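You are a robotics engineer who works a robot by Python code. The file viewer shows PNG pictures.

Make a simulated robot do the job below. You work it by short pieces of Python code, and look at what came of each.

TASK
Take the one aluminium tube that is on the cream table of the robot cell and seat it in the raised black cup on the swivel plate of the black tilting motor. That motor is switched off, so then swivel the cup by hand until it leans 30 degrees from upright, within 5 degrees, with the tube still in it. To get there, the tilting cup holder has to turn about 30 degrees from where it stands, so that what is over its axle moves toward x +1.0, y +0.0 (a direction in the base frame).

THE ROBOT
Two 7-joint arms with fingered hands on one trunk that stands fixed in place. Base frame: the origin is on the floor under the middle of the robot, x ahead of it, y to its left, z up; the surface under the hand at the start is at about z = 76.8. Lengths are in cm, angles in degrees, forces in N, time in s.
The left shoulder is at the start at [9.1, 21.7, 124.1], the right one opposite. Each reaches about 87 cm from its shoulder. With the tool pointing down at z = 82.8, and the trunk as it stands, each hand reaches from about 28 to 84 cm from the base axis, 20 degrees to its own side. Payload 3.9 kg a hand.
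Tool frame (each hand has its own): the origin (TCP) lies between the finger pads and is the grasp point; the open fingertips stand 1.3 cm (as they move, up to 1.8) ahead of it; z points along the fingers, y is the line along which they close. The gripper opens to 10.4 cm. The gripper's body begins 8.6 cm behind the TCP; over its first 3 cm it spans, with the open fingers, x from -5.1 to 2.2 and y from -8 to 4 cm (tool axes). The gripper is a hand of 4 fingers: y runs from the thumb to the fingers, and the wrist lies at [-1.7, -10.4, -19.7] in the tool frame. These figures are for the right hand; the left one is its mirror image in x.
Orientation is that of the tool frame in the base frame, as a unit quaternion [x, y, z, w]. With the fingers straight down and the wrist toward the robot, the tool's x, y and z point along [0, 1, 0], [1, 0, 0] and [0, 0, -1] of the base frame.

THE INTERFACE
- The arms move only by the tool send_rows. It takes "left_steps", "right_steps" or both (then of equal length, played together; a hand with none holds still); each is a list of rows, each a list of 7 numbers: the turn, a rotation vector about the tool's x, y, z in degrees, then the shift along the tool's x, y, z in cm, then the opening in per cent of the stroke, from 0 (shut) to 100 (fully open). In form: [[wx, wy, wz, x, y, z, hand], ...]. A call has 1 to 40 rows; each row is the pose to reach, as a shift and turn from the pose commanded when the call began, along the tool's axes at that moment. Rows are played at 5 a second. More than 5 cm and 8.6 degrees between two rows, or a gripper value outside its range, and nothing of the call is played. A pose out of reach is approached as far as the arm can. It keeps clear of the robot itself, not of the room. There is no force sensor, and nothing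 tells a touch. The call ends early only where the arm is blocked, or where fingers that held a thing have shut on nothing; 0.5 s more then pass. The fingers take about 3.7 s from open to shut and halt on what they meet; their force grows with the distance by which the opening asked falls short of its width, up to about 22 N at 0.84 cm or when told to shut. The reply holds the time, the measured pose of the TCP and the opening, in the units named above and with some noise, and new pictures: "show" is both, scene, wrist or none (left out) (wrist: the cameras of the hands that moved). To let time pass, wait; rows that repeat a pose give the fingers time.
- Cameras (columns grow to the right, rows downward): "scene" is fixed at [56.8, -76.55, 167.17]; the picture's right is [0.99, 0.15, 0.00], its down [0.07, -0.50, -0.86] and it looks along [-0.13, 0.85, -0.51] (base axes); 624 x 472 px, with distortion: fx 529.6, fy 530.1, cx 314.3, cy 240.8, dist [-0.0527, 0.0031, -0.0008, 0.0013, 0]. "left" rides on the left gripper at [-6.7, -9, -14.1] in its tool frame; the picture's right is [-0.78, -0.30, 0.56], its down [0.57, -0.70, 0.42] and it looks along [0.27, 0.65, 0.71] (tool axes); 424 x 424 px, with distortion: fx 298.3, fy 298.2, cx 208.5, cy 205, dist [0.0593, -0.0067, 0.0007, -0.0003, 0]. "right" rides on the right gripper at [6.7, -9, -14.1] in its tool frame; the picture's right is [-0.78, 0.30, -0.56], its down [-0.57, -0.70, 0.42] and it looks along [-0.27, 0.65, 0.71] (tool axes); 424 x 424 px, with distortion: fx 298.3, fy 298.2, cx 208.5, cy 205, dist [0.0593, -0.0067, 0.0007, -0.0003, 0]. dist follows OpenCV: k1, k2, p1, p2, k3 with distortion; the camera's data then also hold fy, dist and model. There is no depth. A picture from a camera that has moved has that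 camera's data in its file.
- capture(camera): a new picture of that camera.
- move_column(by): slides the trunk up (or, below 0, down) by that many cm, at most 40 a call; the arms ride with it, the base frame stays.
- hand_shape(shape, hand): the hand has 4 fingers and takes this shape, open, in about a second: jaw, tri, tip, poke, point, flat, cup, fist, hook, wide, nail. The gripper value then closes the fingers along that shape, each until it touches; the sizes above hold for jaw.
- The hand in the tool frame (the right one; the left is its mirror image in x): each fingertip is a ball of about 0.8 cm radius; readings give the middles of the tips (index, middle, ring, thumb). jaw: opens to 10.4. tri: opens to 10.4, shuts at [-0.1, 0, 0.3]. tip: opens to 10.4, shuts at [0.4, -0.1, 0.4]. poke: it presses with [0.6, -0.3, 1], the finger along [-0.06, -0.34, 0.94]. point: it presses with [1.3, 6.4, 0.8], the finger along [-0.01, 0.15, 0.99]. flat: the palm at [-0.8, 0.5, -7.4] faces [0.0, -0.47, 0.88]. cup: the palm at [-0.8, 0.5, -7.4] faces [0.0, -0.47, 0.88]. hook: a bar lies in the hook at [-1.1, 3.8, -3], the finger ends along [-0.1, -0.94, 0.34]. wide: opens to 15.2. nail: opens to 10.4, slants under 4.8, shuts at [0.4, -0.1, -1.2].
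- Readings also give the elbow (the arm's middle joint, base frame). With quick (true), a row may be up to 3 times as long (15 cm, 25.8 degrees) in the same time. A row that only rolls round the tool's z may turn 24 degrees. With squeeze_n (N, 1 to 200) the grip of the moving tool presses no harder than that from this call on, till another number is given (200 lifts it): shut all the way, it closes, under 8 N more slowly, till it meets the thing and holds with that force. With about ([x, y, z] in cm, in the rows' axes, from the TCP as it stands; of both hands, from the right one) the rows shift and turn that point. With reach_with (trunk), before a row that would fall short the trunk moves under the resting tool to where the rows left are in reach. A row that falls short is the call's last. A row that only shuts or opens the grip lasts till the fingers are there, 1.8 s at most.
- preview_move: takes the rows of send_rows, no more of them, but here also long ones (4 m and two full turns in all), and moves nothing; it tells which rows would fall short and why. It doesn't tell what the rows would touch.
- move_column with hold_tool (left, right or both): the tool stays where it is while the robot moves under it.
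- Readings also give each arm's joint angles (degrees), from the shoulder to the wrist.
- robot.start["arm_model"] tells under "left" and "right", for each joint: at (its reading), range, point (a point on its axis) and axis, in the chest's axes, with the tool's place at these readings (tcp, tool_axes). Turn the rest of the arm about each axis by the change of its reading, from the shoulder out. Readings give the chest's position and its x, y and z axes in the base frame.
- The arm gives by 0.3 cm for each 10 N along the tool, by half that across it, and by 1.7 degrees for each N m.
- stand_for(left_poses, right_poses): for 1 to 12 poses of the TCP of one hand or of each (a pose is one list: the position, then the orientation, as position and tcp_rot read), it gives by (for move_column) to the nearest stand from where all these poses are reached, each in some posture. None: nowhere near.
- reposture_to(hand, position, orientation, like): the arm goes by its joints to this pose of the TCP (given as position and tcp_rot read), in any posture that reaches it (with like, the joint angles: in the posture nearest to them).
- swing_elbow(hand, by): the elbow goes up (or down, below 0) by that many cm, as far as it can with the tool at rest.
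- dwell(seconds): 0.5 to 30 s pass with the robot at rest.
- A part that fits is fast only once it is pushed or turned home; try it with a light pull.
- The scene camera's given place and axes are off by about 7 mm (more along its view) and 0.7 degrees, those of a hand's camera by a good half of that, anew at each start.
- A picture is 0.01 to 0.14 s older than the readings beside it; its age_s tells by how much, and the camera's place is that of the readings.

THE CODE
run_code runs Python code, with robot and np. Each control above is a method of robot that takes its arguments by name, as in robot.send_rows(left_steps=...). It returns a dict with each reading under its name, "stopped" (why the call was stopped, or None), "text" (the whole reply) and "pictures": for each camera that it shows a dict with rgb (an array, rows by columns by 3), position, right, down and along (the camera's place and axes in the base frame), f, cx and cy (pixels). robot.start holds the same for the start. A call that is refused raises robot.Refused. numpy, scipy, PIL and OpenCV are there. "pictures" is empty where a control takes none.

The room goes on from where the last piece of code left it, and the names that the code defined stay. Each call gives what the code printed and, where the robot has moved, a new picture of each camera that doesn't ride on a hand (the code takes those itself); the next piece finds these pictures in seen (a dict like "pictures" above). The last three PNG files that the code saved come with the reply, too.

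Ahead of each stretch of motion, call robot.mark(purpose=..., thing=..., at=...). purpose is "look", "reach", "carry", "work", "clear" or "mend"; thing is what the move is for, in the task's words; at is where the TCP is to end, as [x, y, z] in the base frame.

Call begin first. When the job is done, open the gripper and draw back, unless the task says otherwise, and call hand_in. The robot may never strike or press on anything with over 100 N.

Request:
begin()

```text
The code runs in /workdir/runs/start0.
time_s: 0.0
left_position: [59.83, 41.86, 142.52]
left_tcp_rot: [0.707, 0.707, 0.0, 0.0]
left_opening: 10.38
left_shape: jaw
left_fingertips: [[-1.17, 5.9, 0.27], [1.12, 5.99, 0.4], [3.5, 6.02, 0.03], [0.02, -5.97, 0.06]]
left_joint angles: [92.3, 66.5, -25.0, 64.4, 66.5, -109.6, 10.6]
left_elbow: [28.77, 40.97, 133.69]
right_position: [43.93, -33.21, 149.38]
right_tcp_rot: [0.706, 0.708, 0.0, 0.0]
right_opening: 10.37
right_shape: jaw
right_fingertips: [[1.27, 5.89, 0.29], [-1.09, 6.04, 0.31], [-3.47, 5.94, 0.0], [-0.04, -6.05, 0.05]]
right_joint angles: [7.0, 141.0, 35.3, 79.6, 131.6, -91.8, 20.8]
right_elbow: [7.4, -39.32, 145.36]
trunk travel left (down, up): [-67.3, 26.7]
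chest position: [-0.03, 0.02, 122.05]
chest axes: [[1.0, 0.0004, -0.0002], [-0.0004, 1.0, 0.0], [0.0002, 0.0, 1.0]]
at 0 s; pictures: scene
```

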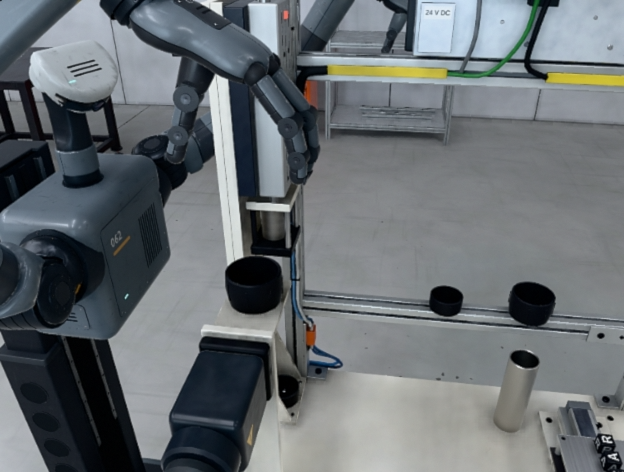

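```python
from PIL import Image
import cv2, json
def save(p,name,s=2):
    im=Image.fromarray(p['rgb']); im=im.resize((im.width*s,im.height*s),Image.LANCZOS); im.save(name)
P0={}
for c in ['scene','left','right']:
    r=robot.capture(camera=c); P0[c]=r['pictures'][c]; save(P0[c],c+'0.png')
    print(c,{k:v for k,v in P0[c].items() if k!='rgb'})
print(robot.start['arm_model'])
print(robot.start.keys())
```

```text
scene {'position': array([ 56.8 , -76.55, 167.17]), 'right': array([0.9892, 0.1465, 0.    ]), 'down': array([ 0.074 , -0.4997, -0.863 ]), 'along': array([-0.1265,  0.8537, -0.5051]), 'f': 529.6, 'cx': 314.3, 'cy': 240.8, 'fy': 530.1, 'dist': array([-0.0527,  0.0031, -0.0008,  0.0013,  0.    ]), 'model': 'radial', 'age_s': 0.049}
left {'position': array([ 50.78,  35.13, 156.56]), 'right': array([-0.2962, -0.7753, -0.5578]), 'down': array([-0.7019,  0.5728, -0.4235]), 'along': array([ 0.6478,  0.266 , -0.7139]), 'f': 298.3, 'cx': 208.5, 'cy': 205.0, 'fy': 298.2, 'dist': array([ 0.0593, -0.0067,  0.0007, -0.0003,  0.    ]), 'model': 'radial', 'age_s': 0.052}
right {'position': array([ 34.94, -26.45, 163.62]), 'right': array([ 0.2983, -0.7757,  0.5563]), 'down': array([-0.7006, -0.5737, -0.4243]), 'along': array([ 0.6482, -0.2631, -0.7145]), 'f': 298.3, 'cx': 208.5, 'cy': 205.0, 'fy': 298.2, 'dist': array([ 0.0593, -0.0067,  0.0007, -0.0003,  0.    ]), 'model': 'radial', 'age_s': 0.044}
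{'left': {'at': [92.28, 66.48, -24.99, 64.44, 66.54, -109.62, 10.63], 'range': [[-66.0, 170.0], [-23.0, 147.0], [-147.0, 147.0], [2.0, 144.0], [-164.0, 164.0], [-115.0, 115.0], [-172.0, 172.0]], 'point': [[6.98, 15.35, 0.01], [9.03, 21.67, 2.05], [14.68, 27.89, 4.21], [28.72, 40.8, 11.62], [35.97, 41.52, 20.27], [49.32, 43.56, 40.08], [52.63, 43.56, 35.69]], 'axis': [[0.0001, -0.9553, -0.2955], [-0.04, -0.2953, 0.9546], [-0.6516, -0.7165, -0.2489], [0.7034, -0.448, -0.5518], [-0.5372, 0.1732, -0.8255], [-0.1469, -0.983, -0.1106], [-0.6019, 0.0001, 0.7986]], 'slides': [False, False, False, False, False, False, False], 'tcp': [59.77, 41.88, 20.43], 'tool_axes': [[-0.0004, 1.0, -0.0004], [1.0, 0.0004, 0.0001], [0.0001, -0.0004, -1.0]]}, 'right': {'at': [7.05, 140.96, 35.27, 79.59, 131.6, -91.83, 20.78], 'range': [[-66.0, 170.0], [-23.0, 147.0], [-147.0, 147.0], [2.0, 144.0], [-164.0, 164.0], [-115.0, 115.0], [-172.0, 172.0]], 'point': [[6.98, -15.36, 0.01], [7.23, -22.3, 0.02], [6.64, -27.78, 6.73], [7.49, -39.13, 23.72], [14.81, -37.36, 32.16], [33.4, -34.89, 47.1], [36.71, -34.88, 42.71]], 'axis': [[-0.0001, -0.9553, 0.2955], [-0.9924, -0.0363, -0.1174], [-0.0683, -0.6311, 0.7727], [-0.6564, 0.6117, 0.4416], [0.7266, 0.3552, 0.5882], [0.2841, -0.9347, 0.2135], [0.6021, 0.0006, -0.7984]], 'slides': [False, False, False, False, False, False, False], 'tcp': [43.85, -33.2, 27.45], 'tool_axes': [[-0.0008, 1.0, 0.0001], [1.0, 0.0008, 0.0003], [0.0003, 0.0001, -1.0]]}}
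dict_keys(['stopped', 'text', 'time_s', 'left_position', 'left_tcp_rot', 'left_opening', 'left_shape', 'left_fingertips', 'left_joint angles', 'left_elbow', 'right_position', 'right_tcp_rot', 'right_opening', 'right_shape', 'right_fingertips', 'right_joint angles', 'right_elbow', 'trunk travel left (down, up)', 'chest position', 'chest axes', 'pictures', 'arm_model'])
at 0 s; pictures: scene0.png, left0.png, right0.png
```

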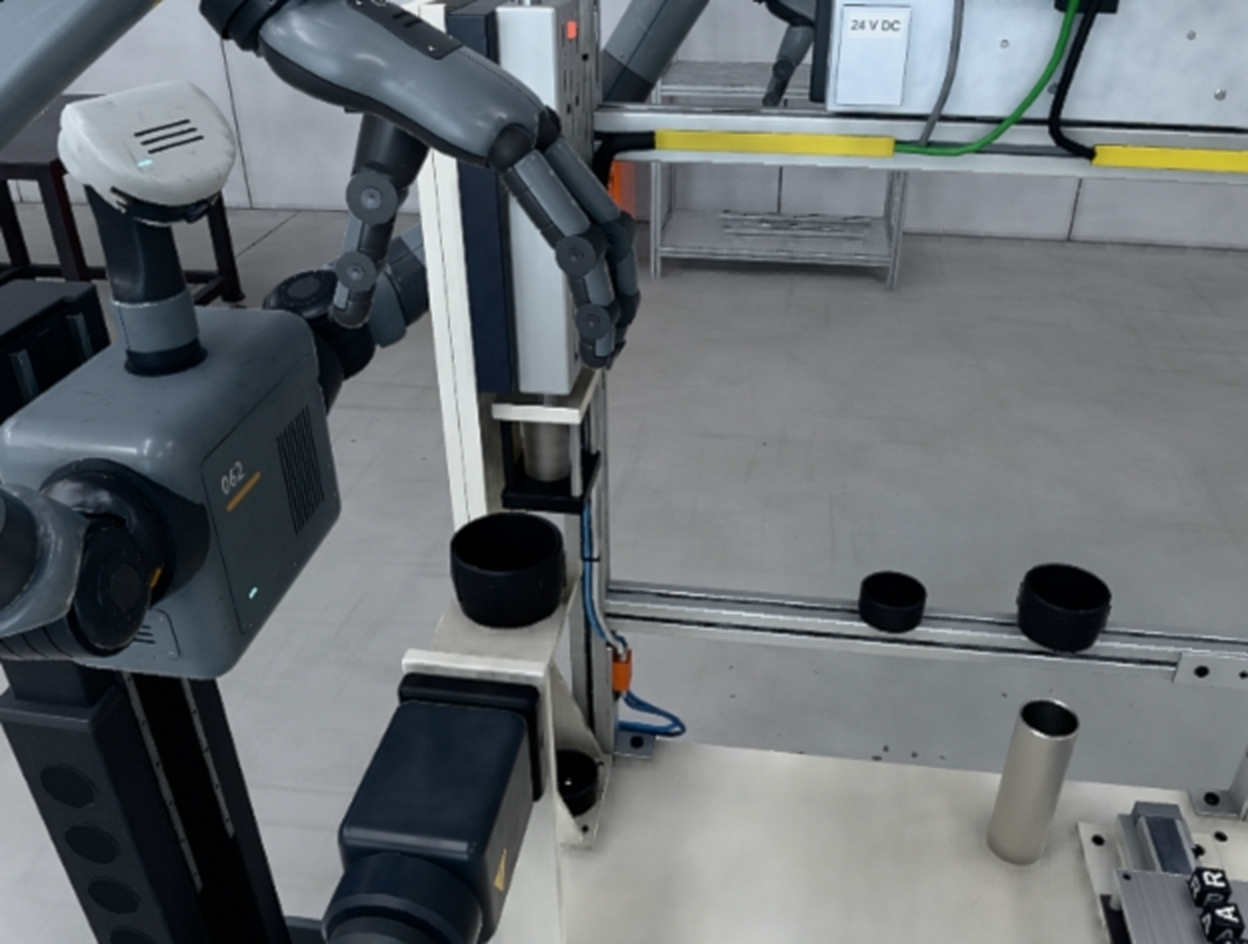

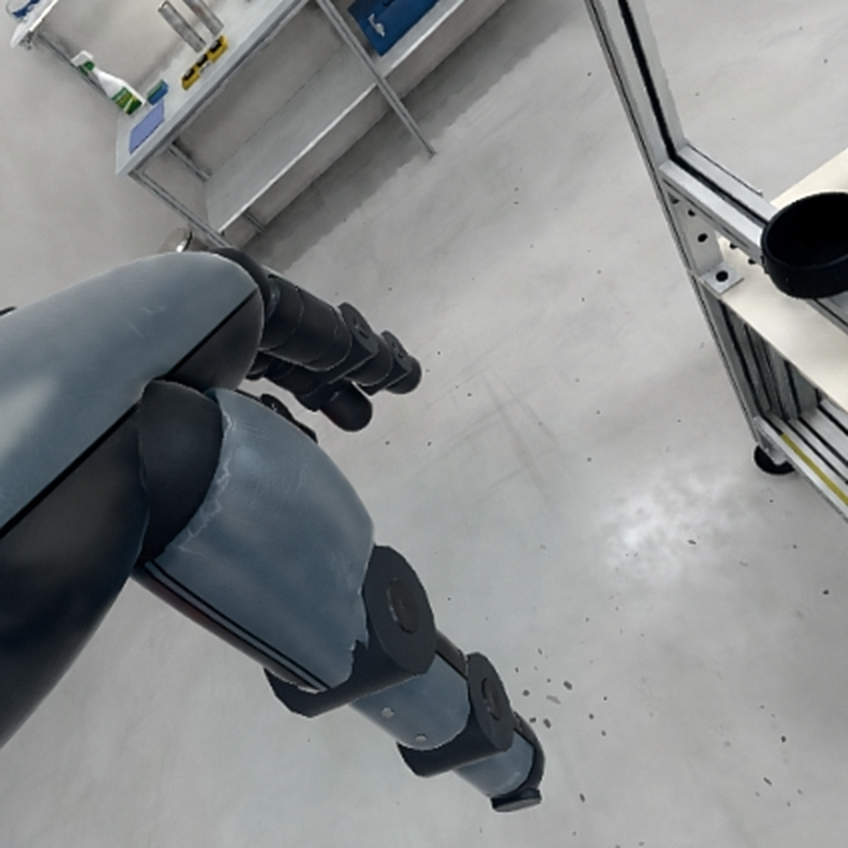

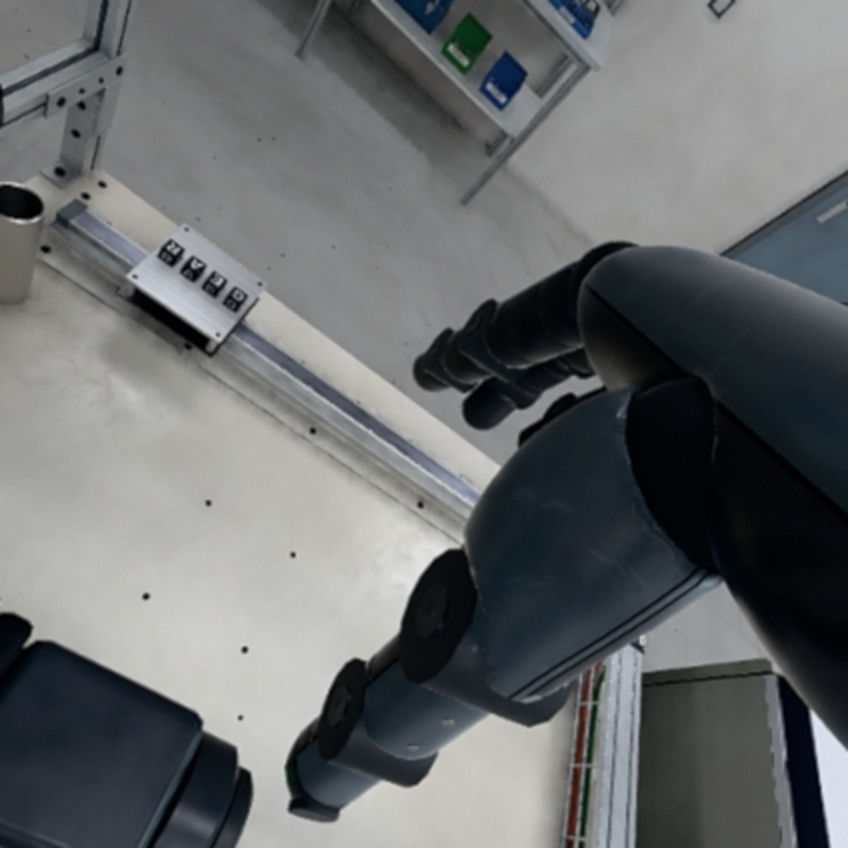

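```python
from scipy.spatial.transform import Rotation as Rot, Slerp
np.set_printoptions(precision=2,suppress=True,linewidth=150)
def Kd(p): return np.array([[p['f'],0,p['cx']],[0,p['fy'],p['cy']],[0,0,1.]]),np.array(p['dist'],float)
def Rc(p): return np.array([p['right'],p['down'],p['along']]).T
def ray(p,u,v):
    K,d=Kd(p); n=cv2.undistortPoints(np.array([[[u,v]]],float),K,d)[0,0]
    r=Rc(p)@np.array([n[0],n[1],1]); return np.array(p['position'],float),r/np.linalg.norm(r)
def proj(p,X):
    X=np.atleast_2d(np.array(X,float)); K,d=Kd(p); Xc=(X-p['position'])@Rc(p)
    return cv2.projectPoints(Xc,np.zeros(3),np.zeros(3),K,d)[0][:,0]
def onplane(p,u,v,val,ax=2):
    o,r=ray(p,u,v); return o+r*(val-o[ax])/r[ax]
def tri(*obs):
    A=np.zeros((3,3));b=np.zeros(3);rs=[ray(*o) for o in obs]
    for o,r in rs:
        M=np.eye(3)-np.outer(r,r);A+=M;b+=M@o
    X=np.linalg.solve(A,b); return X,[round(float(np.linalg.norm(np.cross(X-o,r))),2) for o,r in rs]
def crop(p,box,name,s=6,gamma=1.0):
    a=p['rgb'].astype(float)/255; a=(a**gamma*255).astype(np.uint8)
    im=Image.fromarray(a).crop(box); im=im.resize((im.width*s,im.height*s),Image.BICUBIC); im.save(name)
S=P0['scene'];R0=P0['right'];L0=P0['left']
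print('tube top',tri((S,524.5,358.5),(R0,7.5,100.5)))
print('tube base',onplane(S,507,422,76.8), onplane(R0,2,143,76.8))
print('R die',tri((S,606,441),(R0,86,123)))
crop(S,(170,220,350,472),'c1.png',5,0.6)
crop(S,(410,260,624,472),'c2.png',5,0.8)
crop(R0,(0,250,170,424),'c3.png',5,0.6)
```

```text
tube top (array([86.27,  6.14, 94.72]), [0.25, 0.25])
tube base [86.41  6.   76.8 ] [85.94  6.05 76.8 ]
R die (array([99.24, -7.92, 89.68]), [0.03, 0.03])
at 0 s; pictures: c1.png, c2.png, c3.png
```

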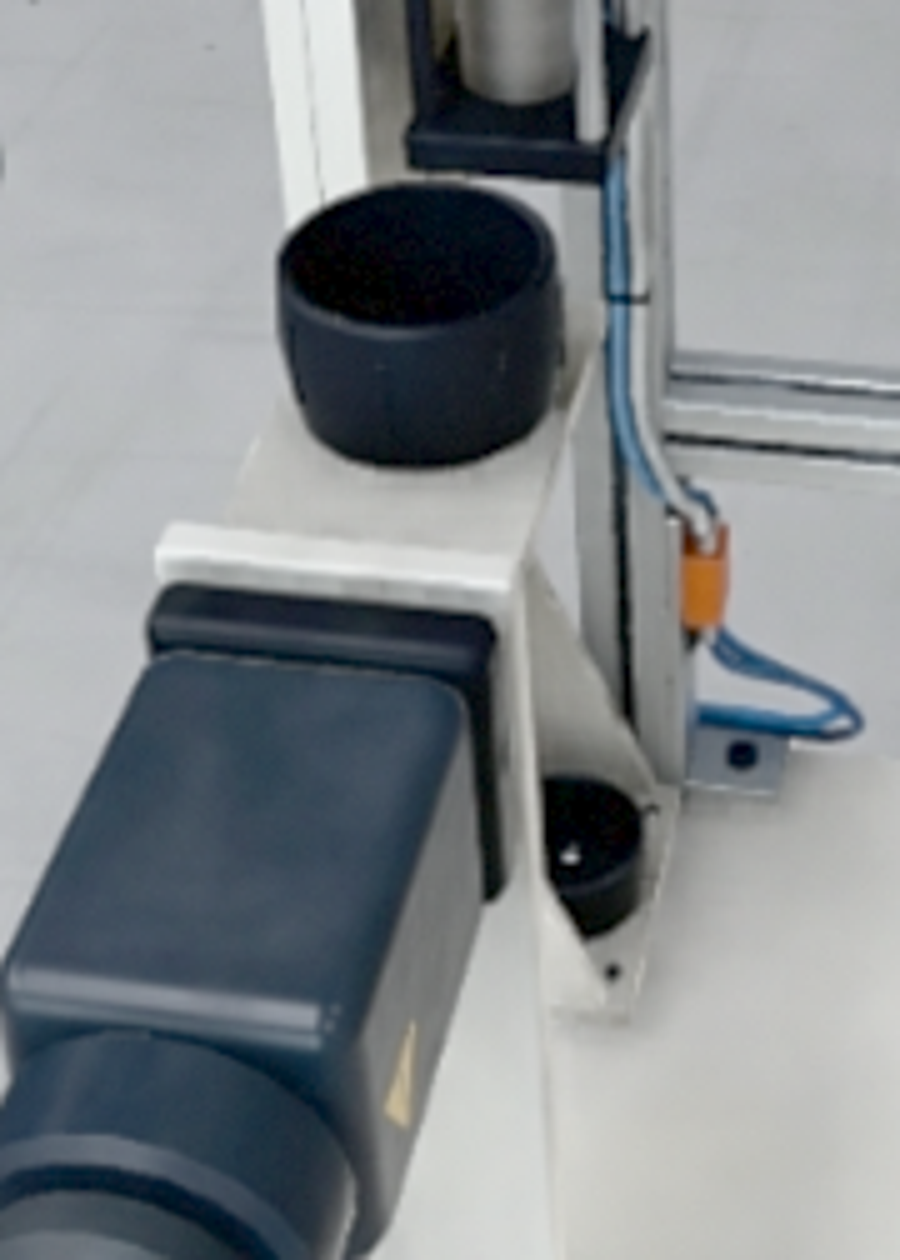

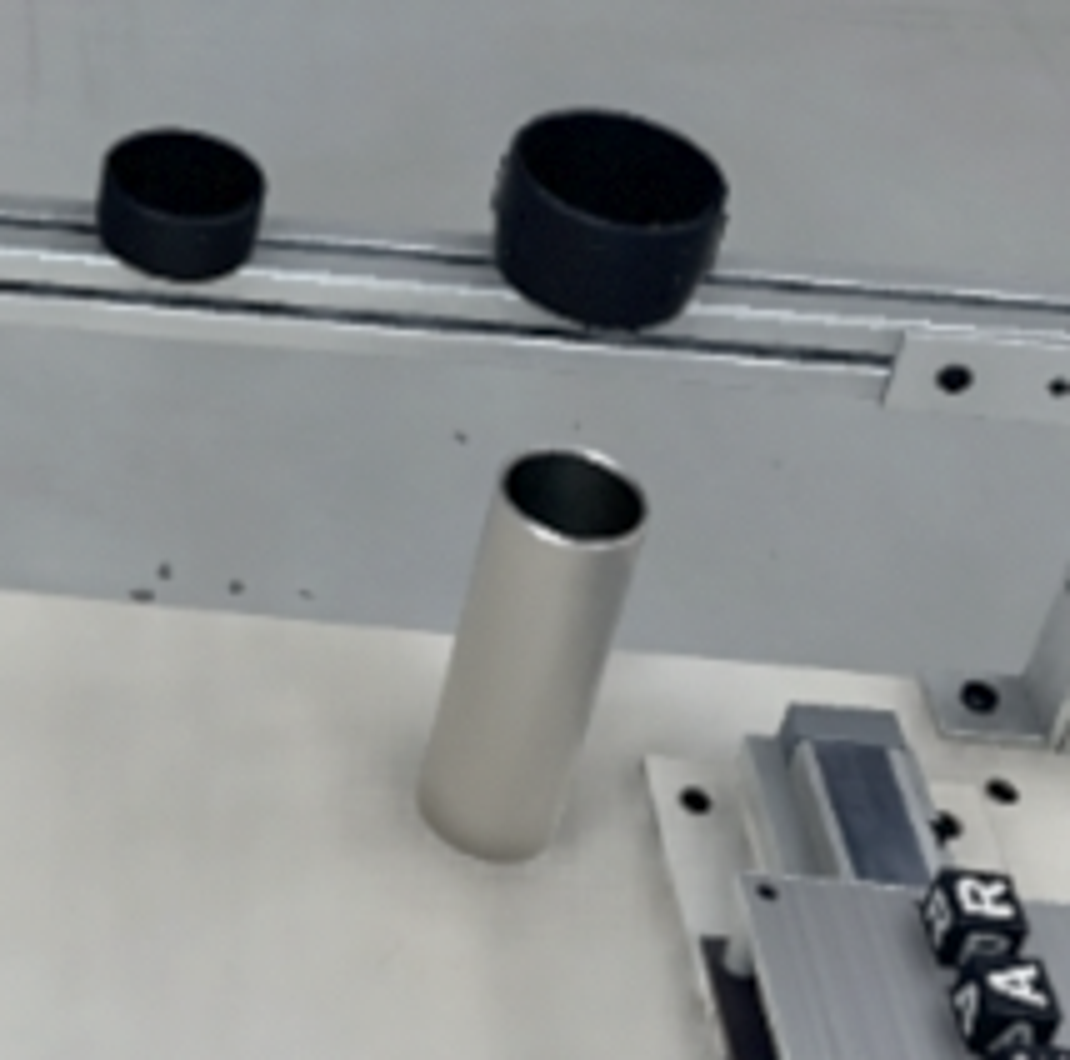

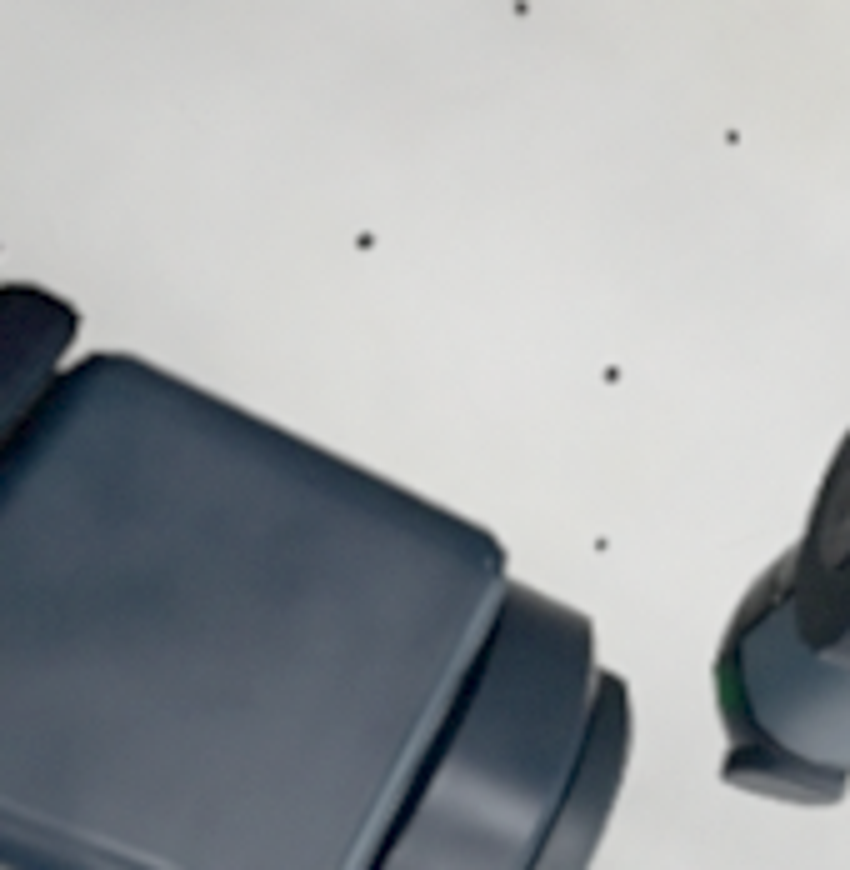

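```python
print('motor corner near',tri((S,237,423),(R0,98,363)))
print('motor corner far',tri((S,262,358),(R0,23,321)))
print('flange',tri((S,268,345),(R0,8,307)))
print('big cup on rail',tri((S,533.5,294),(L0,410,116)))
# tube width
for (a,b) in [((510,358),(539.5,362)),((493.5,418),(521,423))]:
    r1=ray(S,*a)[1];r2=ray(S,*b)[1]
    print(np.arccos(r1@r2)*np.linalg.norm(np.array([86.3,6.1,94.7 if a[1]<400 else 77.5])-S['position']))
for z in [115,118,120,122,124,126,128,130]:
    print(z,'plate top corners',onplane(S,202,330,z),onplane(S,273,336,z),'cup rim c',onplane(S,253.5,271.5,z),'cup base front',onplane(S,253,313,z))
```

```text
motor corner near (array([ 42.  , -37.33, 119.23]), [0.11, 0.11])
motor corner far (array([ 42.46, -26.81, 119.53]), [0.12, 0.12])
flange (array([ 42.89, -24.57, 119.88]), [0.0, 0.0])
big cup on rail (array([ 86.74,  13.09, 105.31]), [0.65, 0.65])
5.499357448776837
5.63120516428084
115 plate top corners [ 30.77 -17.42 115.  ] [ 41.75 -17.13 115.  ] cup rim c [ 34.63  -0.63 115.  ] cup base front [ 37.44 -12.19 115.  ]
118 plate top corners [ 32.27 -20.82 118.  ] [ 42.61 -20.55 118.  ] cup rim c [ 35.9  -5.  118. ] cup base front [ 38.55 -15.89 118.  ]
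120 plate top corners [ 33.27 -23.08 120.  ] [ 43.19 -22.83 120.  ] cup rim c [ 36.75  -7.91 120.  ] cup base front [ 39.29 -18.36 120.  ]
122 plate top corners [ 34.26 -25.35 122.  ] [ 43.77 -25.11 122.  ] cup rim c [ 37.6  -10.82 122.  ] cup base front [ 40.04 -20.83 122.  ]
124 plate top corners [ 35.26 -27.62 124.  ] [ 44.35 -27.38 124.  ] cup rim c [ 38.45 -13.73 124.  ] cup base front [ 40.78 -23.29 124.  ]
126 plate top corners [ 36.26 -29.88 126.  ] [ 44.92 -29.66 126.  ] cup rim c [ 39.3  -16.64 126.  ] cup base front [ 41.52 -25.76 126.  ]
128 plate top corners [ 37.26 -32.15 128.  ] [ 45.5  -31.94 128.  ] cup rim c [ 40.15 -19.55 128.  ] cup base front [ 42.26 -28.23 128.  ]
130 plate top corners [ 38.25 -34.42 130.  ] [ 46.08 -34.22 130.  ] cup rim c [ 41.   -22.46 130.  ] cup base front [ 43.   -30.69 130.  ]
at 0 s; pictures: none, as the robot has not moved
```

```python
crop(S,(190,0,370,260),'c1.png',5,0.7)
crop(S,(290,0,624,160),'c2.png',4,0.9)
crop(L0,(280,0,424,260),'c3.png',5,0.8)
print('table far edge',[onplane(S,u,v,76.8) for u,v in [(345,371),(410,378),(500,387),(590,395)]])
print('post foot bracket',onplane(S,318,371,76.8),onplane(S,326,379,76.8),onplane(S,307,378,76.8))
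print('far post bracket',onplane(S,606,399,76.8),tri((S,606,399),(R0,30,86)),tri((S,606,399),(L0,361,138)))
print('low cup base',onplane(S,288,405,76.8),'plate corner',onplane(S,296,424,76.8))
print('rail bolt',tri((S,601,335.7),(R0,31,52)))
for y in [10,12,13,14,16]:
    print(y,'upper beam',onplane(S,330,82,y,1),onplane(S,620,92,y,1),'yellow',onplane(S,330,70,y,1),onplane(S,620,80,y,1),'rail',onplane(S,310,297,y,1),onplane(S,585,323,y,1),'cup1',onplane(S,446.5,294.5,y,1),'cup2',onplane(S,533.5,294,y,1))
```

```text
table far edge [array([50.41, 16.48, 76.8 ]), array([65.76, 16.36, 76.8 ]), array([86.4 , 16.31, 76.8 ]), array([106.6 ,  16.44,  76.8 ])]
post foot bracket [44.04 15.54 76.8 ] [46.26 13.21 76.8 ] [41.8  12.88 76.8 ]
far post bracket [109.91  15.63  76.8 ] (array([108.98,  14.34,  77.64]), [0.42, 0.42]) (array([108.15,  13.39,  78.59]), [0.61, 0.61])
low cup base [38.94  4.08 76.8 ] plate corner [41.62 -0.87 76.8 ]
rail bolt (array([101.6 ,  11.48,  97.6 ]), [0.42, 0.42])
10 upper beam [ 46.55  10.   146.09] [ 91.52  10.   146.53] yellow [ 46.52  10.   148.01] [ 91.04  10.   148.34] rail [ 43.08  10.   102.58] [ 97.25  10.   101.96] cup1 [ 70.07  10.   106.05] cup2 [ 86.22  10.   107.82]
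12 upper beam [ 46.31  12.   145.61] [ 92.32  12.   146.06] yellow [ 46.28  12.   147.57] [ 91.84  12.   147.91] rail [ 42.77  12.   101.08] [ 98.18  12.   100.46] cup1 [ 70.37  12.   104.64] cup2 [ 86.9   12.   106.45]
13 upper beam [ 46.19  13.   145.36] [ 92.73  13.   145.82] yellow [ 46.16  13.   147.35] [ 92.23  13.   147.69] rail [ 42.61  13.   100.34] [98.65 13.   99.7 ] cup1 [ 70.53  13.   103.93] cup2 [ 87.24  13.   105.76]
14 upper beam [ 46.08  14.   145.12] [ 93.13  14.   145.58] yellow [ 46.05  14.   147.13] [ 92.63  14.   147.47] rail [42.45 14.   99.59] [99.11 14.   98.95] cup1 [ 70.68  14.   103.23] cup2 [ 87.58  14.   105.08]
16 upper beam [ 45.84  16.   144.63] [ 93.93  16.   145.1 ] yellow [ 45.81  16.   146.68] [ 93.42  16.   147.04] rail [42.13 16.   98.1 ] [100.05  16.    97.44] cup1 [ 70.99  16.   101.81] cup2 [ 88.26  16.   103.7 ]
at 0 s; pictures: c1.png, c2.png, c3.png
```

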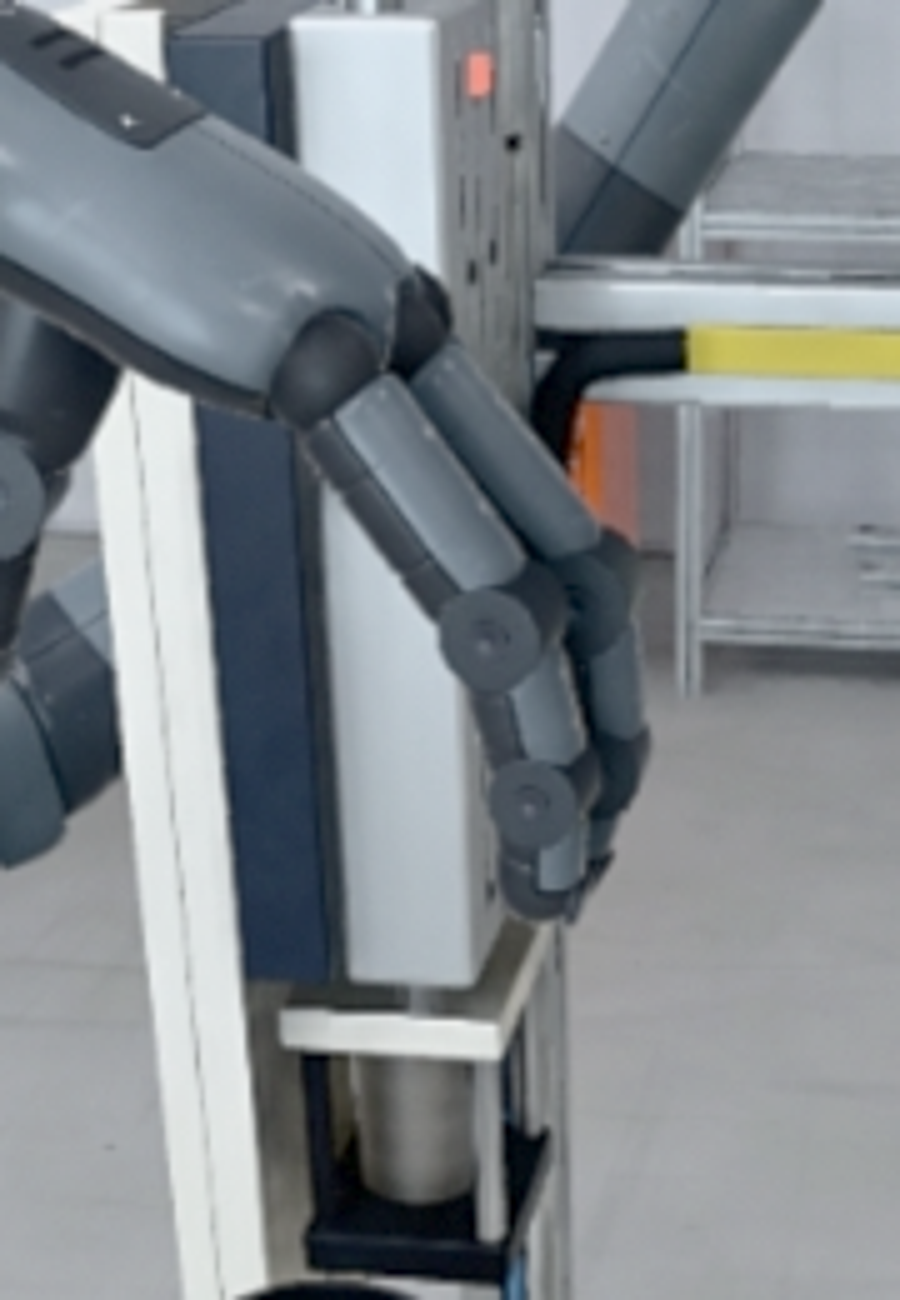

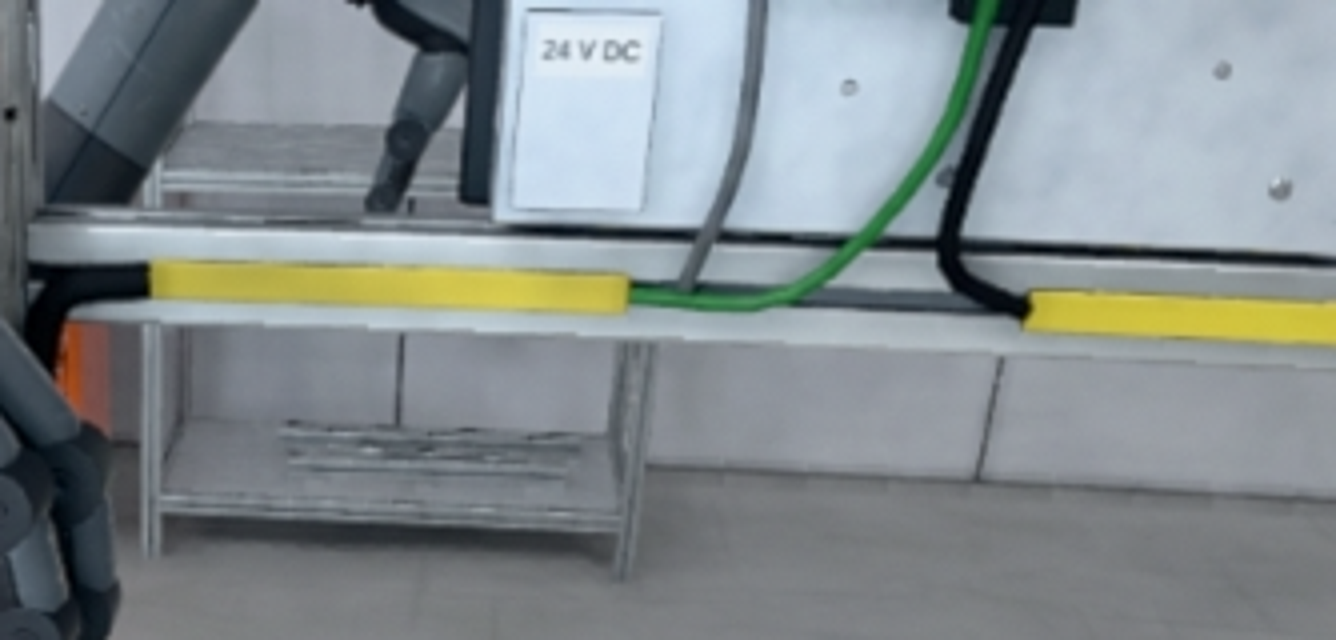

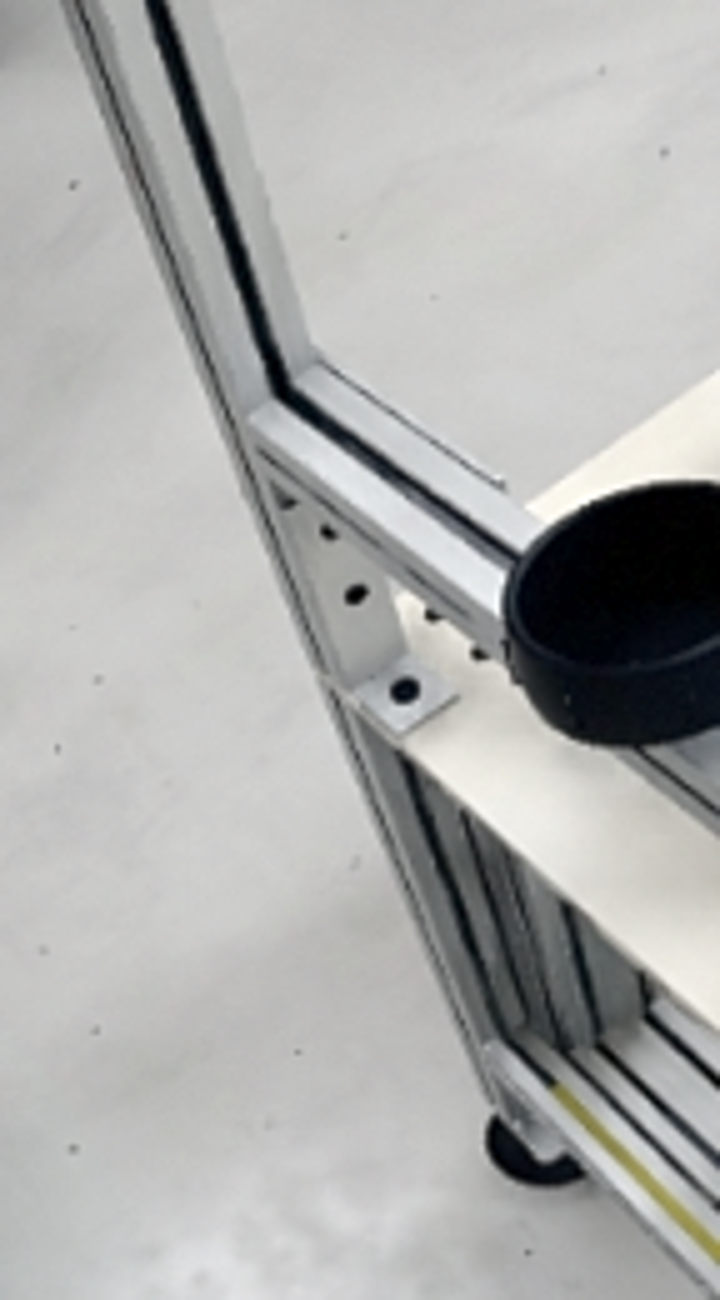

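```python
AM=robot.start['arm_model']
def fk(side,q,cz=122.05):
    m=AM[side]; R=np.eye(3); t=np.zeros(3); pts=[]
    for i in range(7):
        p=np.array(m['point'][i]); a=np.array(m['axis'][i]); a=a/np.linalg.norm(a)
        pts.append(R@p+t)
        Ri=Rot.from_rotvec(a*np.radians(q[i]-m['at'][i])).as_matrix()
        t=R@(p-Ri@p)+t; R=R@Ri
    o=np.array([0,0,cz])
    return R@np.array(m['tcp'])+t+o, R@np.array(m['tool_axes']).T, np.array(pts)+o
def sideR(heading,side='left',pitch=0):
    h=np.radians(heading); p=np.radians(pitch)
    z=np.array([np.cos(h)*np.cos(p),np.sin(h)*np.cos(p),-np.sin(p)]); y=np.array([-np.sin(h),np.cos(h),0])*(1 if side=='left' else -1)
    return np.array([np.cross(y,z),y,z]).T
cur={'left':(np.array(robot.start['left_position']),Rot.from_quat(robot.start['left_tcp_rot']).as_matrix()),
     'right':(np.array(robot.start['right_position']),Rot.from_quat(robot.start['right_tcp_rot']).as_matrix())}
def row(side,p,R,g,base=None):
    p0,Rb=base or cur[side]
    return [float(x) for x in list(np.degrees(Rot.from_matrix(Rb.T@R).as_rotvec()))+list(Rb.T@(np.array(p)-p0))+[g]]
def pose7(p,R): return [float(x) for x in list(p)+list(Rot.from_matrix(R).as_quat())]
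r=robot.preview_move(left_steps=[row('left',[72,30,100],sideR(-65),100)]); print(r)
for h in [-50,-60,-70,-80]:
    print(h,robot.stand_for(left_poses=[pose7([86.2,6.1,84.5],sideR(h))])['text'])
for q in [[0]*7,[90,0,0,0,0,0,0],[90,0,0,90,0,0,0],[0,90,0,0,0,0,0]]:
    print(q,fk('left',q)[0],fk('left',q)[2][[1,3,5]])
```

```text
{'stopped': None, 'text': 'every row is in reach\nleft fingertips at the last pose, as now bent (base frame): [[77.4, 32.2, 101.2], [77.6, 32.2, 98.9], [77.4, 32.5, 96.5], [66.6, 27.4, 100.0]]', 'every row is in reach': '', 'left fingertips at the last pose, as now bent (base frame)': [[77.4, 32.2, 101.2], [77.6, 32.2, 98.9], [77.4, 32.5, 96.5], [66.6, 27.4, 100.0]], 'pictures': {}}
-50 by: -40.0
-60 by: -40.0
-70 by: -40.0
-80 by: None
[0, 0, 0, 0, 0, 0, 0] [ 3.52 26.78 37.08] [[  6.98  22.3  122.06]
 [  9.97  22.3   93.14]
 [  7.    28.46  59.06]]
[90, 0, 0, 0, 0, 0, 0] [ 91.55   2.82 114.56] [[  9.03  21.69 124.02]
 [ 36.66  12.65 124.35]
 [ 71.04   9.53 120.28]]
[90, 0, 0, 90, 0, 0, 0] [ 44.14  -1.66 178.61] [[  9.03  21.69 124.02]
 [ 36.66  12.65 124.35]
 [ 41.31   7.35 158.39]]
[0, 90, 0, 0, 0, 0, 0] [  3.5  107.28 126.54] [[  6.98  22.3  122.06]
 [  9.96  51.22 122.06]
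 [  6.98  85.3  128.22]]
at 0 s; pictures: scene
```

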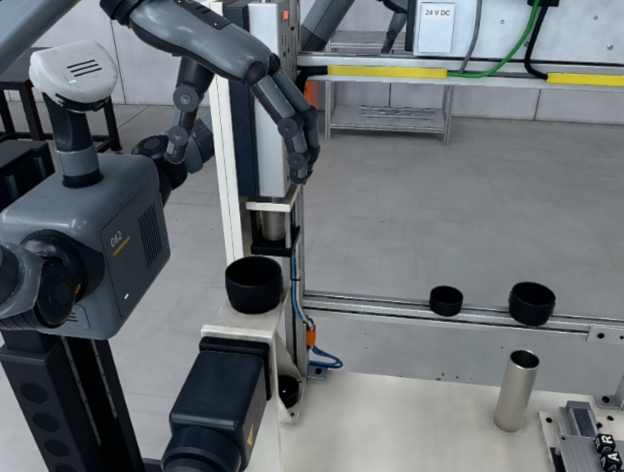

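```python
def ik(side,p,R,q0,cz,it=60,elbow=None):
    q=np.array(q0,float); rng=np.array(AM[side]['range'])
    def err(q):
        pp,RR,pts=fk(side,q,cz); e=np.r_[np.array(p)-pp,20*Rot.from_matrix(R@RR.T).as_rotvec()]
        if elbow is not None: e=np.r_[e,0.03*(np.array(elbow)-pts[3])]
        return e
    for _ in range(it):
        e=err(q)
        J=np.array([(e-err(q+0.1*np.eye(7)[i]))/0.1 for i in range(7)]).T
        dq=np.linalg.solve(J.T@J+1e-5*np.eye(7),J.T@e); dq*=min(1,10/max(1e-9,abs(dq).max()))
        q=np.clip(q+dq,rng[:,0],rng[:,1])
        if abs(dq).max()<0.02:break
    return q,np.linalg.norm(err(q)[:6])
BOX={'table':([30,-70,70],[116,16.4,76.8]),'post':([37,11.8,70],[42,16.4,200]),'rail':([42,11.8,95.7],[112,16.4,100.2]),
 'beam':([42,11,144.5],[112,16.4,200]),'cupS':([67.3,10.3,100],[73.8,16.8,104]),'cupL':([82.6,9,100],[91.4,18,105.6]),
 'col':([29.5,-1,76],[35,10,162]),'press':([35,-1,111],[43,10,162]),'motor':([33,-44,109],[43,-24,120]),'mount':([33.2,-24.2,76],[43.4,-22.5,120.6]),
 'lin':([96,-60,76],[108,12,90]),'cup':([34,-17.6,118],[42.6,-9,124])}
def bdist(P,b):
    P=np.atleast_2d(P); lo,hi=np.array(b[0]),np.array(b[1]); d=np.maximum(lo-P,P-hi)
    return np.linalg.norm(np.maximum(d,0),axis=1)+np.minimum(d.max(1),0)
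def seg(a,b,r,n=8): return [(np.array(a)+(np.array(b)-np.array(a))*t,r) for t in np.linspace(0,1,n)]
def handsph(side,half=6):
    s=[]
    for x in (1.2,-1.1,-3.5):
        s+=seg([x,half,0.3],[x,half*0.75+1.9,-3],1.0,3)+seg([x,half*0.75+1.9,-3],[x,2.8,-8],1.3,4)
    s+=seg([0,-half,0.1],[0,-half*0.6-1.6,-4],1.1,3)+seg([0,-half*0.6-1.6,-4],[0,-3,-10],1.9,4)
    for x in (0.3,-3.0): s+=seg([x,1.6,-9],[x,-4,-12],2.2,4)
    s+=seg([-1.7,-5.5,-13.3],[-1.7,-10.4,-19.7],3.8,4)+[(np.array([7,-9.6,-14.8]),2.5)]
    P=np.array([a for a,_ in s]); r=np.array([b for _,b in s])
    if side=='left':P[:,0]*=-1
    return P,r
def clear(side,q,cz,half=6,tube=None,skip=()):
    p,R,pts=fk(side,q,cz); out={}
    P,r=handsph(side,half); parts={'hand':(P@R.T+p,r)}
    a=seg(pts[1],pts[3],4.8,12)+seg(pts[3],pts[5],4.2,16); parts['arm']=(np.array([x for x,_ in a]),np.array([x for _,x in a]))
    if tube is not None: parts['tube']=(tube@R.T+p,0)
    for k,(P,r) in parts.items():
        d={n:(bdist(P,b)-r).min() for n,b in BOX.items() if n not in skip}; n=min(d,key=d.get); out[k]=(n,round(float(d[n]),1))
    return out
from scipy.interpolate import PchipInterpolator
def path(keys,step=3.5,ang=7,ease=True):
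    # keys: list of (p,R,g); smooth curve through them, evenly timed with eased ends
    P=np.array([k[0] for k in keys],float); Rs=Rot.from_matrix([k[1] for k in keys]); G=[k[2] for k in keys]
    d=[max(np.linalg.norm(P[i+1]-P[i])/step,np.degrees((Rs[i].inv()*Rs[i+1]).magnitude())/ang,1e-3) for i in range(len(P)-1)]
    T=np.r_[0,np.cumsum(d)]; fp=PchipInterpolator(T,P); fr=PchipInterpolator(T,(Rs[0].inv()*Rs).as_rotvec())
    n=int(np.ceil(T[-1]+(1.4 if ease else 0))); w=np.ones(n)
    if ease and n>=4: w[0]=0.5;w[1]=0.9;w[-2]=0.8;w[-1]=0.4
    ts=np.cumsum(w)/w.sum()*T[-1]
    return [(fp(t),(Rs[0]*Rot.from_rotvec(fr(t))).as_matrix(),float(np.interp(t,T,G))) for t in ts]
def sim(side,pth,q,cz,half=6,tube=None,every=1,skip=()):
    for i,(p,R,g) in enumerate(pth):
        q,e=ik(side,p,R,q,cz)
        if i%every==0 or i==len(pth)-1: print(i,p.round(1),q.round(0),round(e,2),'elb',fk(side,q,cz)[2][3].round(1),clear(side,q,cz,half,tube,skip))
    return q
cz=122.05-24
qL=robot.start['left_joint angles']
Rg=sideR(-65); T=np.array([86.2,6.1,84.5])
pre=T-20*Rg[:,2]
p1=path([(cur['left'][0]-[0,0,24],cur['left'][1],100),(pre+[-3,6,5],Rg,100),(pre,Rg,100),(T,Rg,100)])
q=sim('left',p1,qL,cz)
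```

```text
0 [ 60.3  41.8 117.4] [  88.   67.  -21.   66.   69. -107.   15.] 0.0 elb [ 28.5  41.6 108.4] {'hand': ('post', 19.1), 'arm': ('col', 18.0)}
1 [ 61.3  41.7 115.4] [  79.   69.  -14.   69.   74. -103.   22.] 0.0 elb [ 27.8  43.2 105.7] {'hand': ('post', 21.3), 'arm': ('col', 18.4)}
2 [ 62.3  41.4 113.2] [ 69.  69.  -6.  73.  79. -97.  29.] 0.0 elb [ 26.8  44.6 102.5] {'hand': ('post', 23.5), 'arm': ('col', 18.8)}
3 [ 63.4  40.9 111. ] [ 59.  68.   2.  78.  82. -90.  36.] 0.0 elb [25.8 45.5 99.1] {'hand': ('cupS', 24.4), 'arm': ('col', 19.1)}
4 [ 64.4  40.3 108.8] [ 50.  65.   8.  82.  83. -83.  41.] 0.0 elb [25.  45.9 95.7] {'hand': ('rail', 22.8), 'arm': ('col', 19.3)}
5 [ 65.5  39.6 106.6] [ 43.  61.  13.  85.  84. -77.  45.] 0.0 elb [24.3 45.6 92.3] {'hand': ('rail', 21.2), 'arm': ('col', 19.5)}
6 [ 66.6  38.7 104.4] [ 37.  57.  15.  88.  83. -71.  48.] 0.0 elb [23.7 44.9 89.2] {'hand': ('rail', 19.6), 'arm': ('col', 19.6)}
7 [ 67.8  37.8 102.3] [ 33.  52.  17.  90.  82. -65.  50.] 0.0 elb [23.3 43.9 86.4] {'hand': ('rail', 18.2), 'arm': ('col', 19.7)}
8 [ 68.9  36.7 100.1] [ 31.  47.  17.  92.  81. -60.  52.] 0.0 elb [23.1 42.6 84. ] {'hand': ('rail', 16.9), 'arm': ('col', 19.7)}
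9 [70.1 35.6 98. ] [ 29.  43.  16.  92.  80. -55.  52.] 0.0 elb [22.9 41.2 82.1] {'hand': ('cupS', 15.6), 'arm': ('col', 19.7)}
10 [71.2 34.3 95.8] [ 28.  39.  15.  91.  79. -51.  52.] 0.0 elb [23.  39.7 80.6] {'hand': ('rail', 14.3), 'arm': ('table', 18.5)}
11 [72.4 33.  93.7] [ 28.  35.  14.  90.  79. -48.  50.] 0.0 elb [23.1 38.3 79.4] {'hand': ('rail', 13.1), 'arm': ('table', 17.3)}
12 [73.6 31.6 91.6] [ 28.  33.  13.  88.  79. -45.  48.] 0.0 elb [23.5 37.  78.6] {'hand': ('rail', 12.2), 'arm': ('table', 16.1)}
13 [74.7 30.2 89.5] [ 29.  30.  12.  85.  79. -43.  45.] 0.0 elb [23.9 35.8 78.2] {'hand': ('rail', 11.7), 'arm': ('table', 15.0)}
14 [76.  28.2 86.9] [ 29.  27.  10.  82.  79. -40.  42.] 0.0 elb [24.4 34.5 77.7] {'hand': ('rail', 11.6), 'arm': ('table', 13.8)}
15 [77.2 25.4 84.8] [ 31.  24.   8.  80.  78. -37.  39.] 0.0 elb [25.1 32.9 77.4] {'hand': ('table', 9.1), 'arm': ('table', 12.2)}
16 [78.5 22.6 84.5] [ 33.  22.   5.  78.  75. -35.  40.] 0.0 elb [26.2 31.6 77.6] {'hand': ('table', 7.4), 'arm': ('table', 10.8)}
17 [79.9 19.8 84.5] [ 35.  20.   3.  75.  72. -32.  41.] 0.0 elb [27.3 30.1 78. ] {'hand': ('table', 6.0), 'arm': ('table', 9.3)}
18 [81.3 16.7 84.5] [ 38.  18.   1.  72.  70. -30.  42.] 0.0 elb [28.6 28.6 78.7] {'hand': ('table', 3.9), 'arm': ('table', 7.6)}
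19 [82.8 13.6 84.5] [ 42.  15.  -1.  67.  68. -27.  43.] 0.0 elb [29.9 26.8 79.6] {'hand': ('table', 3.2), 'arm': ('table', 6.0)}
20 [84.3 10.3 84.5] [ 46.  12.  -2.  61.  67. -24.  42.] 0.0 elb [31.4 24.9 81. ] {'hand': ('rail', 2.8), 'arm': ('post', 4.0)}
21 [85.6  7.5 84.5] [ 51.  10.  -3.  55.  68. -21.  39.] 0.0 elb [32.6 23.3 82.5] {'hand': ('rail', 1.7), 'arm': ('post', 2.1)}
22 [86.2  6.1 84.5] [ 53.   9.  -3.  51.  70. -20.  37.] 0.0 elb [33.3 22.4 83.5] {'hand': ('rail', 1.7), 'arm': ('post', 1.1)}
at 0 s; pictures: none, as the robot has not moved
```

```python
last={}
def upd(r,show=True):
    global last; last=r
    for s in ('left','right'):
        if s+'_position' in r:
            cur[s]=(np.array(r[s+'_position']),Rot.from_quat(r[s+'_tcp_rot']).as_matrix())
    if show: print(r['text'])
    return r
def go(left=None,right=None,show='none',**kw):
    a={}
    if left is not None and right is not None:
        n=max(len(left),len(right)); left=left+[left[-1]]*(n-len(left)); right=right+[right[-1]]*(n-len(right))
    if left is not None: a['left_steps']=[row('left',*k) for k in left]
    if right is not None: a['right_steps']=[row('right',*k) for k in right]
    if show!='none': kw['show']=show
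    return upd(robot.send_rows(**a,**kw))
Rg=sideR(-68); pre=T-19*Rg[:,2]
robot.mark(purpose='reach',thing='aluminium tube',at=[float(x) for x in T])
r=upd(robot.move_column(by=-24))
p1=path([(*cur['left'],100),(pre+[-3.5,7,6],Rg,100),(pre,Rg,100)],step=3.8)
pv=robot.preview_move(left_steps=[row('left',*k) for k in p1]); print(pv['text'])
if r['stopped'] is None and 'every row' in pv['text']:
    r=go(left=p1)
L1=robot.capture(camera='left')['pictures']['left']; save(L1,'l1.png')
R1=robot.capture(camera='right')['pictures']['right']; save(R1,'r1.png')
```

```text
time_s: 3.5
left_position: [59.89, 41.82, 118.56]
left_tcp_rot: [0.707, 0.707, 0.0, 0.0]
left_opening: 10.38
left_shape: jaw
left_fingertips: [[-1.17, 5.9, 0.27], [1.12, 5.99, 0.4], [3.5, 6.02, 0.03], [0.02, -5.97, 0.06]]
left_joint angles: [92.6, 66.1, -24.9, 64.0, 66.1, -109.8, 10.4]
left_elbow: [28.89, 40.88, 109.78]
right_position: [43.82, -33.21, 125.56]
right_tcp_rot: [0.706, 0.708, 0.0, 0.0]
right_opening: 10.37
right_shape: jaw
right_fingertips: [[1.27, 5.89, 0.29], [-1.09, 6.04, 0.31], [-3.43, 5.97, 0.02], [-0.04, -6.05, 0.05]]
right_joint angles: [7.0, 141.1, 35.2, 79.4, 131.7, -91.9, 20.6]
right_elbow: [7.59, -39.07, 121.67]
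trunk travel left (down, up): [-43.3, 50.7]
chest position: [-0.04, 0.0, 97.99]
chest axes: [[1.0, 0.0, 0.0], [0.0, 1.0, 0.0001], [0.0, -0.0001, 1.0]]
every row is in reach
left fingertips at the last pose, as now bent (base frame): [[84.6, 25.7, 85.6], [84.7, 25.7, 83.3], [84.5, 26.0, 80.9], [73.5, 21.4, 84.4]]
Traceback (most recent call last):
  File "code7", line 24, in <module>
    r=go(left=p1)
  File "code7", line 17, in go
    return upd(robot.send_rows(**a,**kw))
               ~~~~~~~~~~~~~~~^^^^^^^^^^
Refused: row 2 steps farther than a row can; nothing moved
at 3 s; pictures: scene
```

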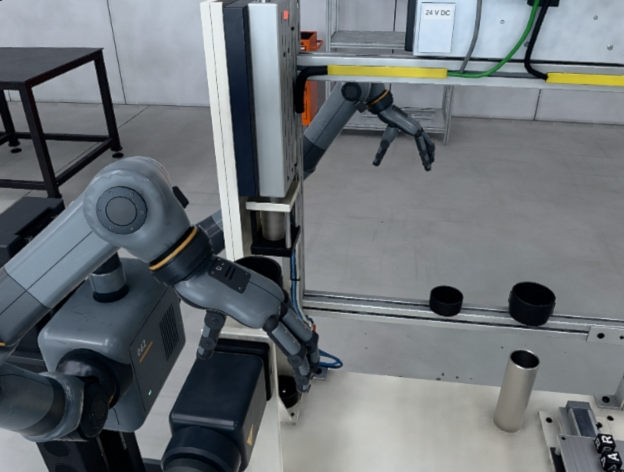

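```python
def path(keys,step=3.5,ang=7.5,ease=True):
    P=np.array([k[0] for k in keys],float); Rs=Rot.from_matrix([k[1] for k in keys]); G=[k[2] for k in keys]
    d=[max(np.linalg.norm(P[i+1]-P[i])/step,np.degrees((Rs[i].inv()*Rs[i+1]).magnitude())/ang,1e-3) for i in range(len(P)-1)]
    T=np.r_[0,np.cumsum(d)]; fp=PchipInterpolator(T,P); fr=PchipInterpolator(T,(Rs[0].inv()*Rs).as_rotvec())
    td=np.linspace(0,T[-1],400); Pd=fp(td); Rd=Rot.from_rotvec(fr(td))
    ds=np.maximum(np.linalg.norm(np.diff(Pd,axis=0),axis=1)/step,np.degrees((Rd[:-1].inv()*Rd[1:]).magnitude())/ang)+1e-9
    s=np.r_[0,np.cumsum(ds)]
    n=int(np.ceil(s[-1]+(1.4 if ease else 0))); w=np.ones(n)
    if ease and n>=4: w[0]=0.5;w[1]=0.9;w[-2]=0.8;w[-1]=0.4
    ts=np.interp(np.cumsum(w)/w.sum()*s[-1],s,td)
    return [(fp(t),(Rs[0]*Rot.from_rotvec(fr(t))).as_matrix(),float(np.interp(t,T,G))) for t in ts]
R1=robot.capture(camera='right')['pictures']['right']; save(R1,'r1.png')
L1a=robot.capture(camera='left')['pictures']['left']
p1=path([(*cur['left'],100),(pre+[-3.5,7,6],Rg,100),(pre,Rg,100)],step=3.8,ang=8)
r=go(left=p1)
L1=robot.capture(camera='left')['pictures']['left']; save(L1,'l1.png')
```

```text
time_s: 7.6
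left_position: [79.0, 23.82, 84.32]
left_tcp_rot: [0.395, 0.586, -0.395, 0.587]
left_opening: 10.38
left_shape: jaw
left_fingertips: [[-1.17, 5.9, 0.27], [1.12, 5.99, 0.4], [3.5, 6.02, 0.03], [0.02, -5.97, 0.06]]
left_joint angles: [36.2, 22.1, 9.7, 71.1, 81.1, -40.9, 31.6]
left_elbow: [27.93, 31.27, 78.91]
right_position: [43.84, -33.18, 125.54]
right_tcp_rot: [0.706, 0.708, 0.0, 0.0]
right_opening: 10.37
right_shape: jaw
right_fingertips: [[1.27, 5.89, 0.29], [-1.09, 6.04, 0.31], [-3.43, 5.97, 0.02], [-0.04, -6.05, 0.05]]
right_joint angles: [7.2, 141.0, 35.1, 79.7, 131.7, -91.8, 20.8]
right_elbow: [7.59, -39.07, 121.67]
left joints allow a turn about the tool's z of: [40.0, -80.0]
trunk travel left (down, up): [-43.3, 50.7]
chest position: [0.03, 0.02, 98.2]
chest axes: [[1.0, -0.0001, -0.0001], [0.0001, 1.0, 0.0], [0.0001, 0.0, 1.0]]
at 8 s; pictures: scene, r1.png, l1.png
```

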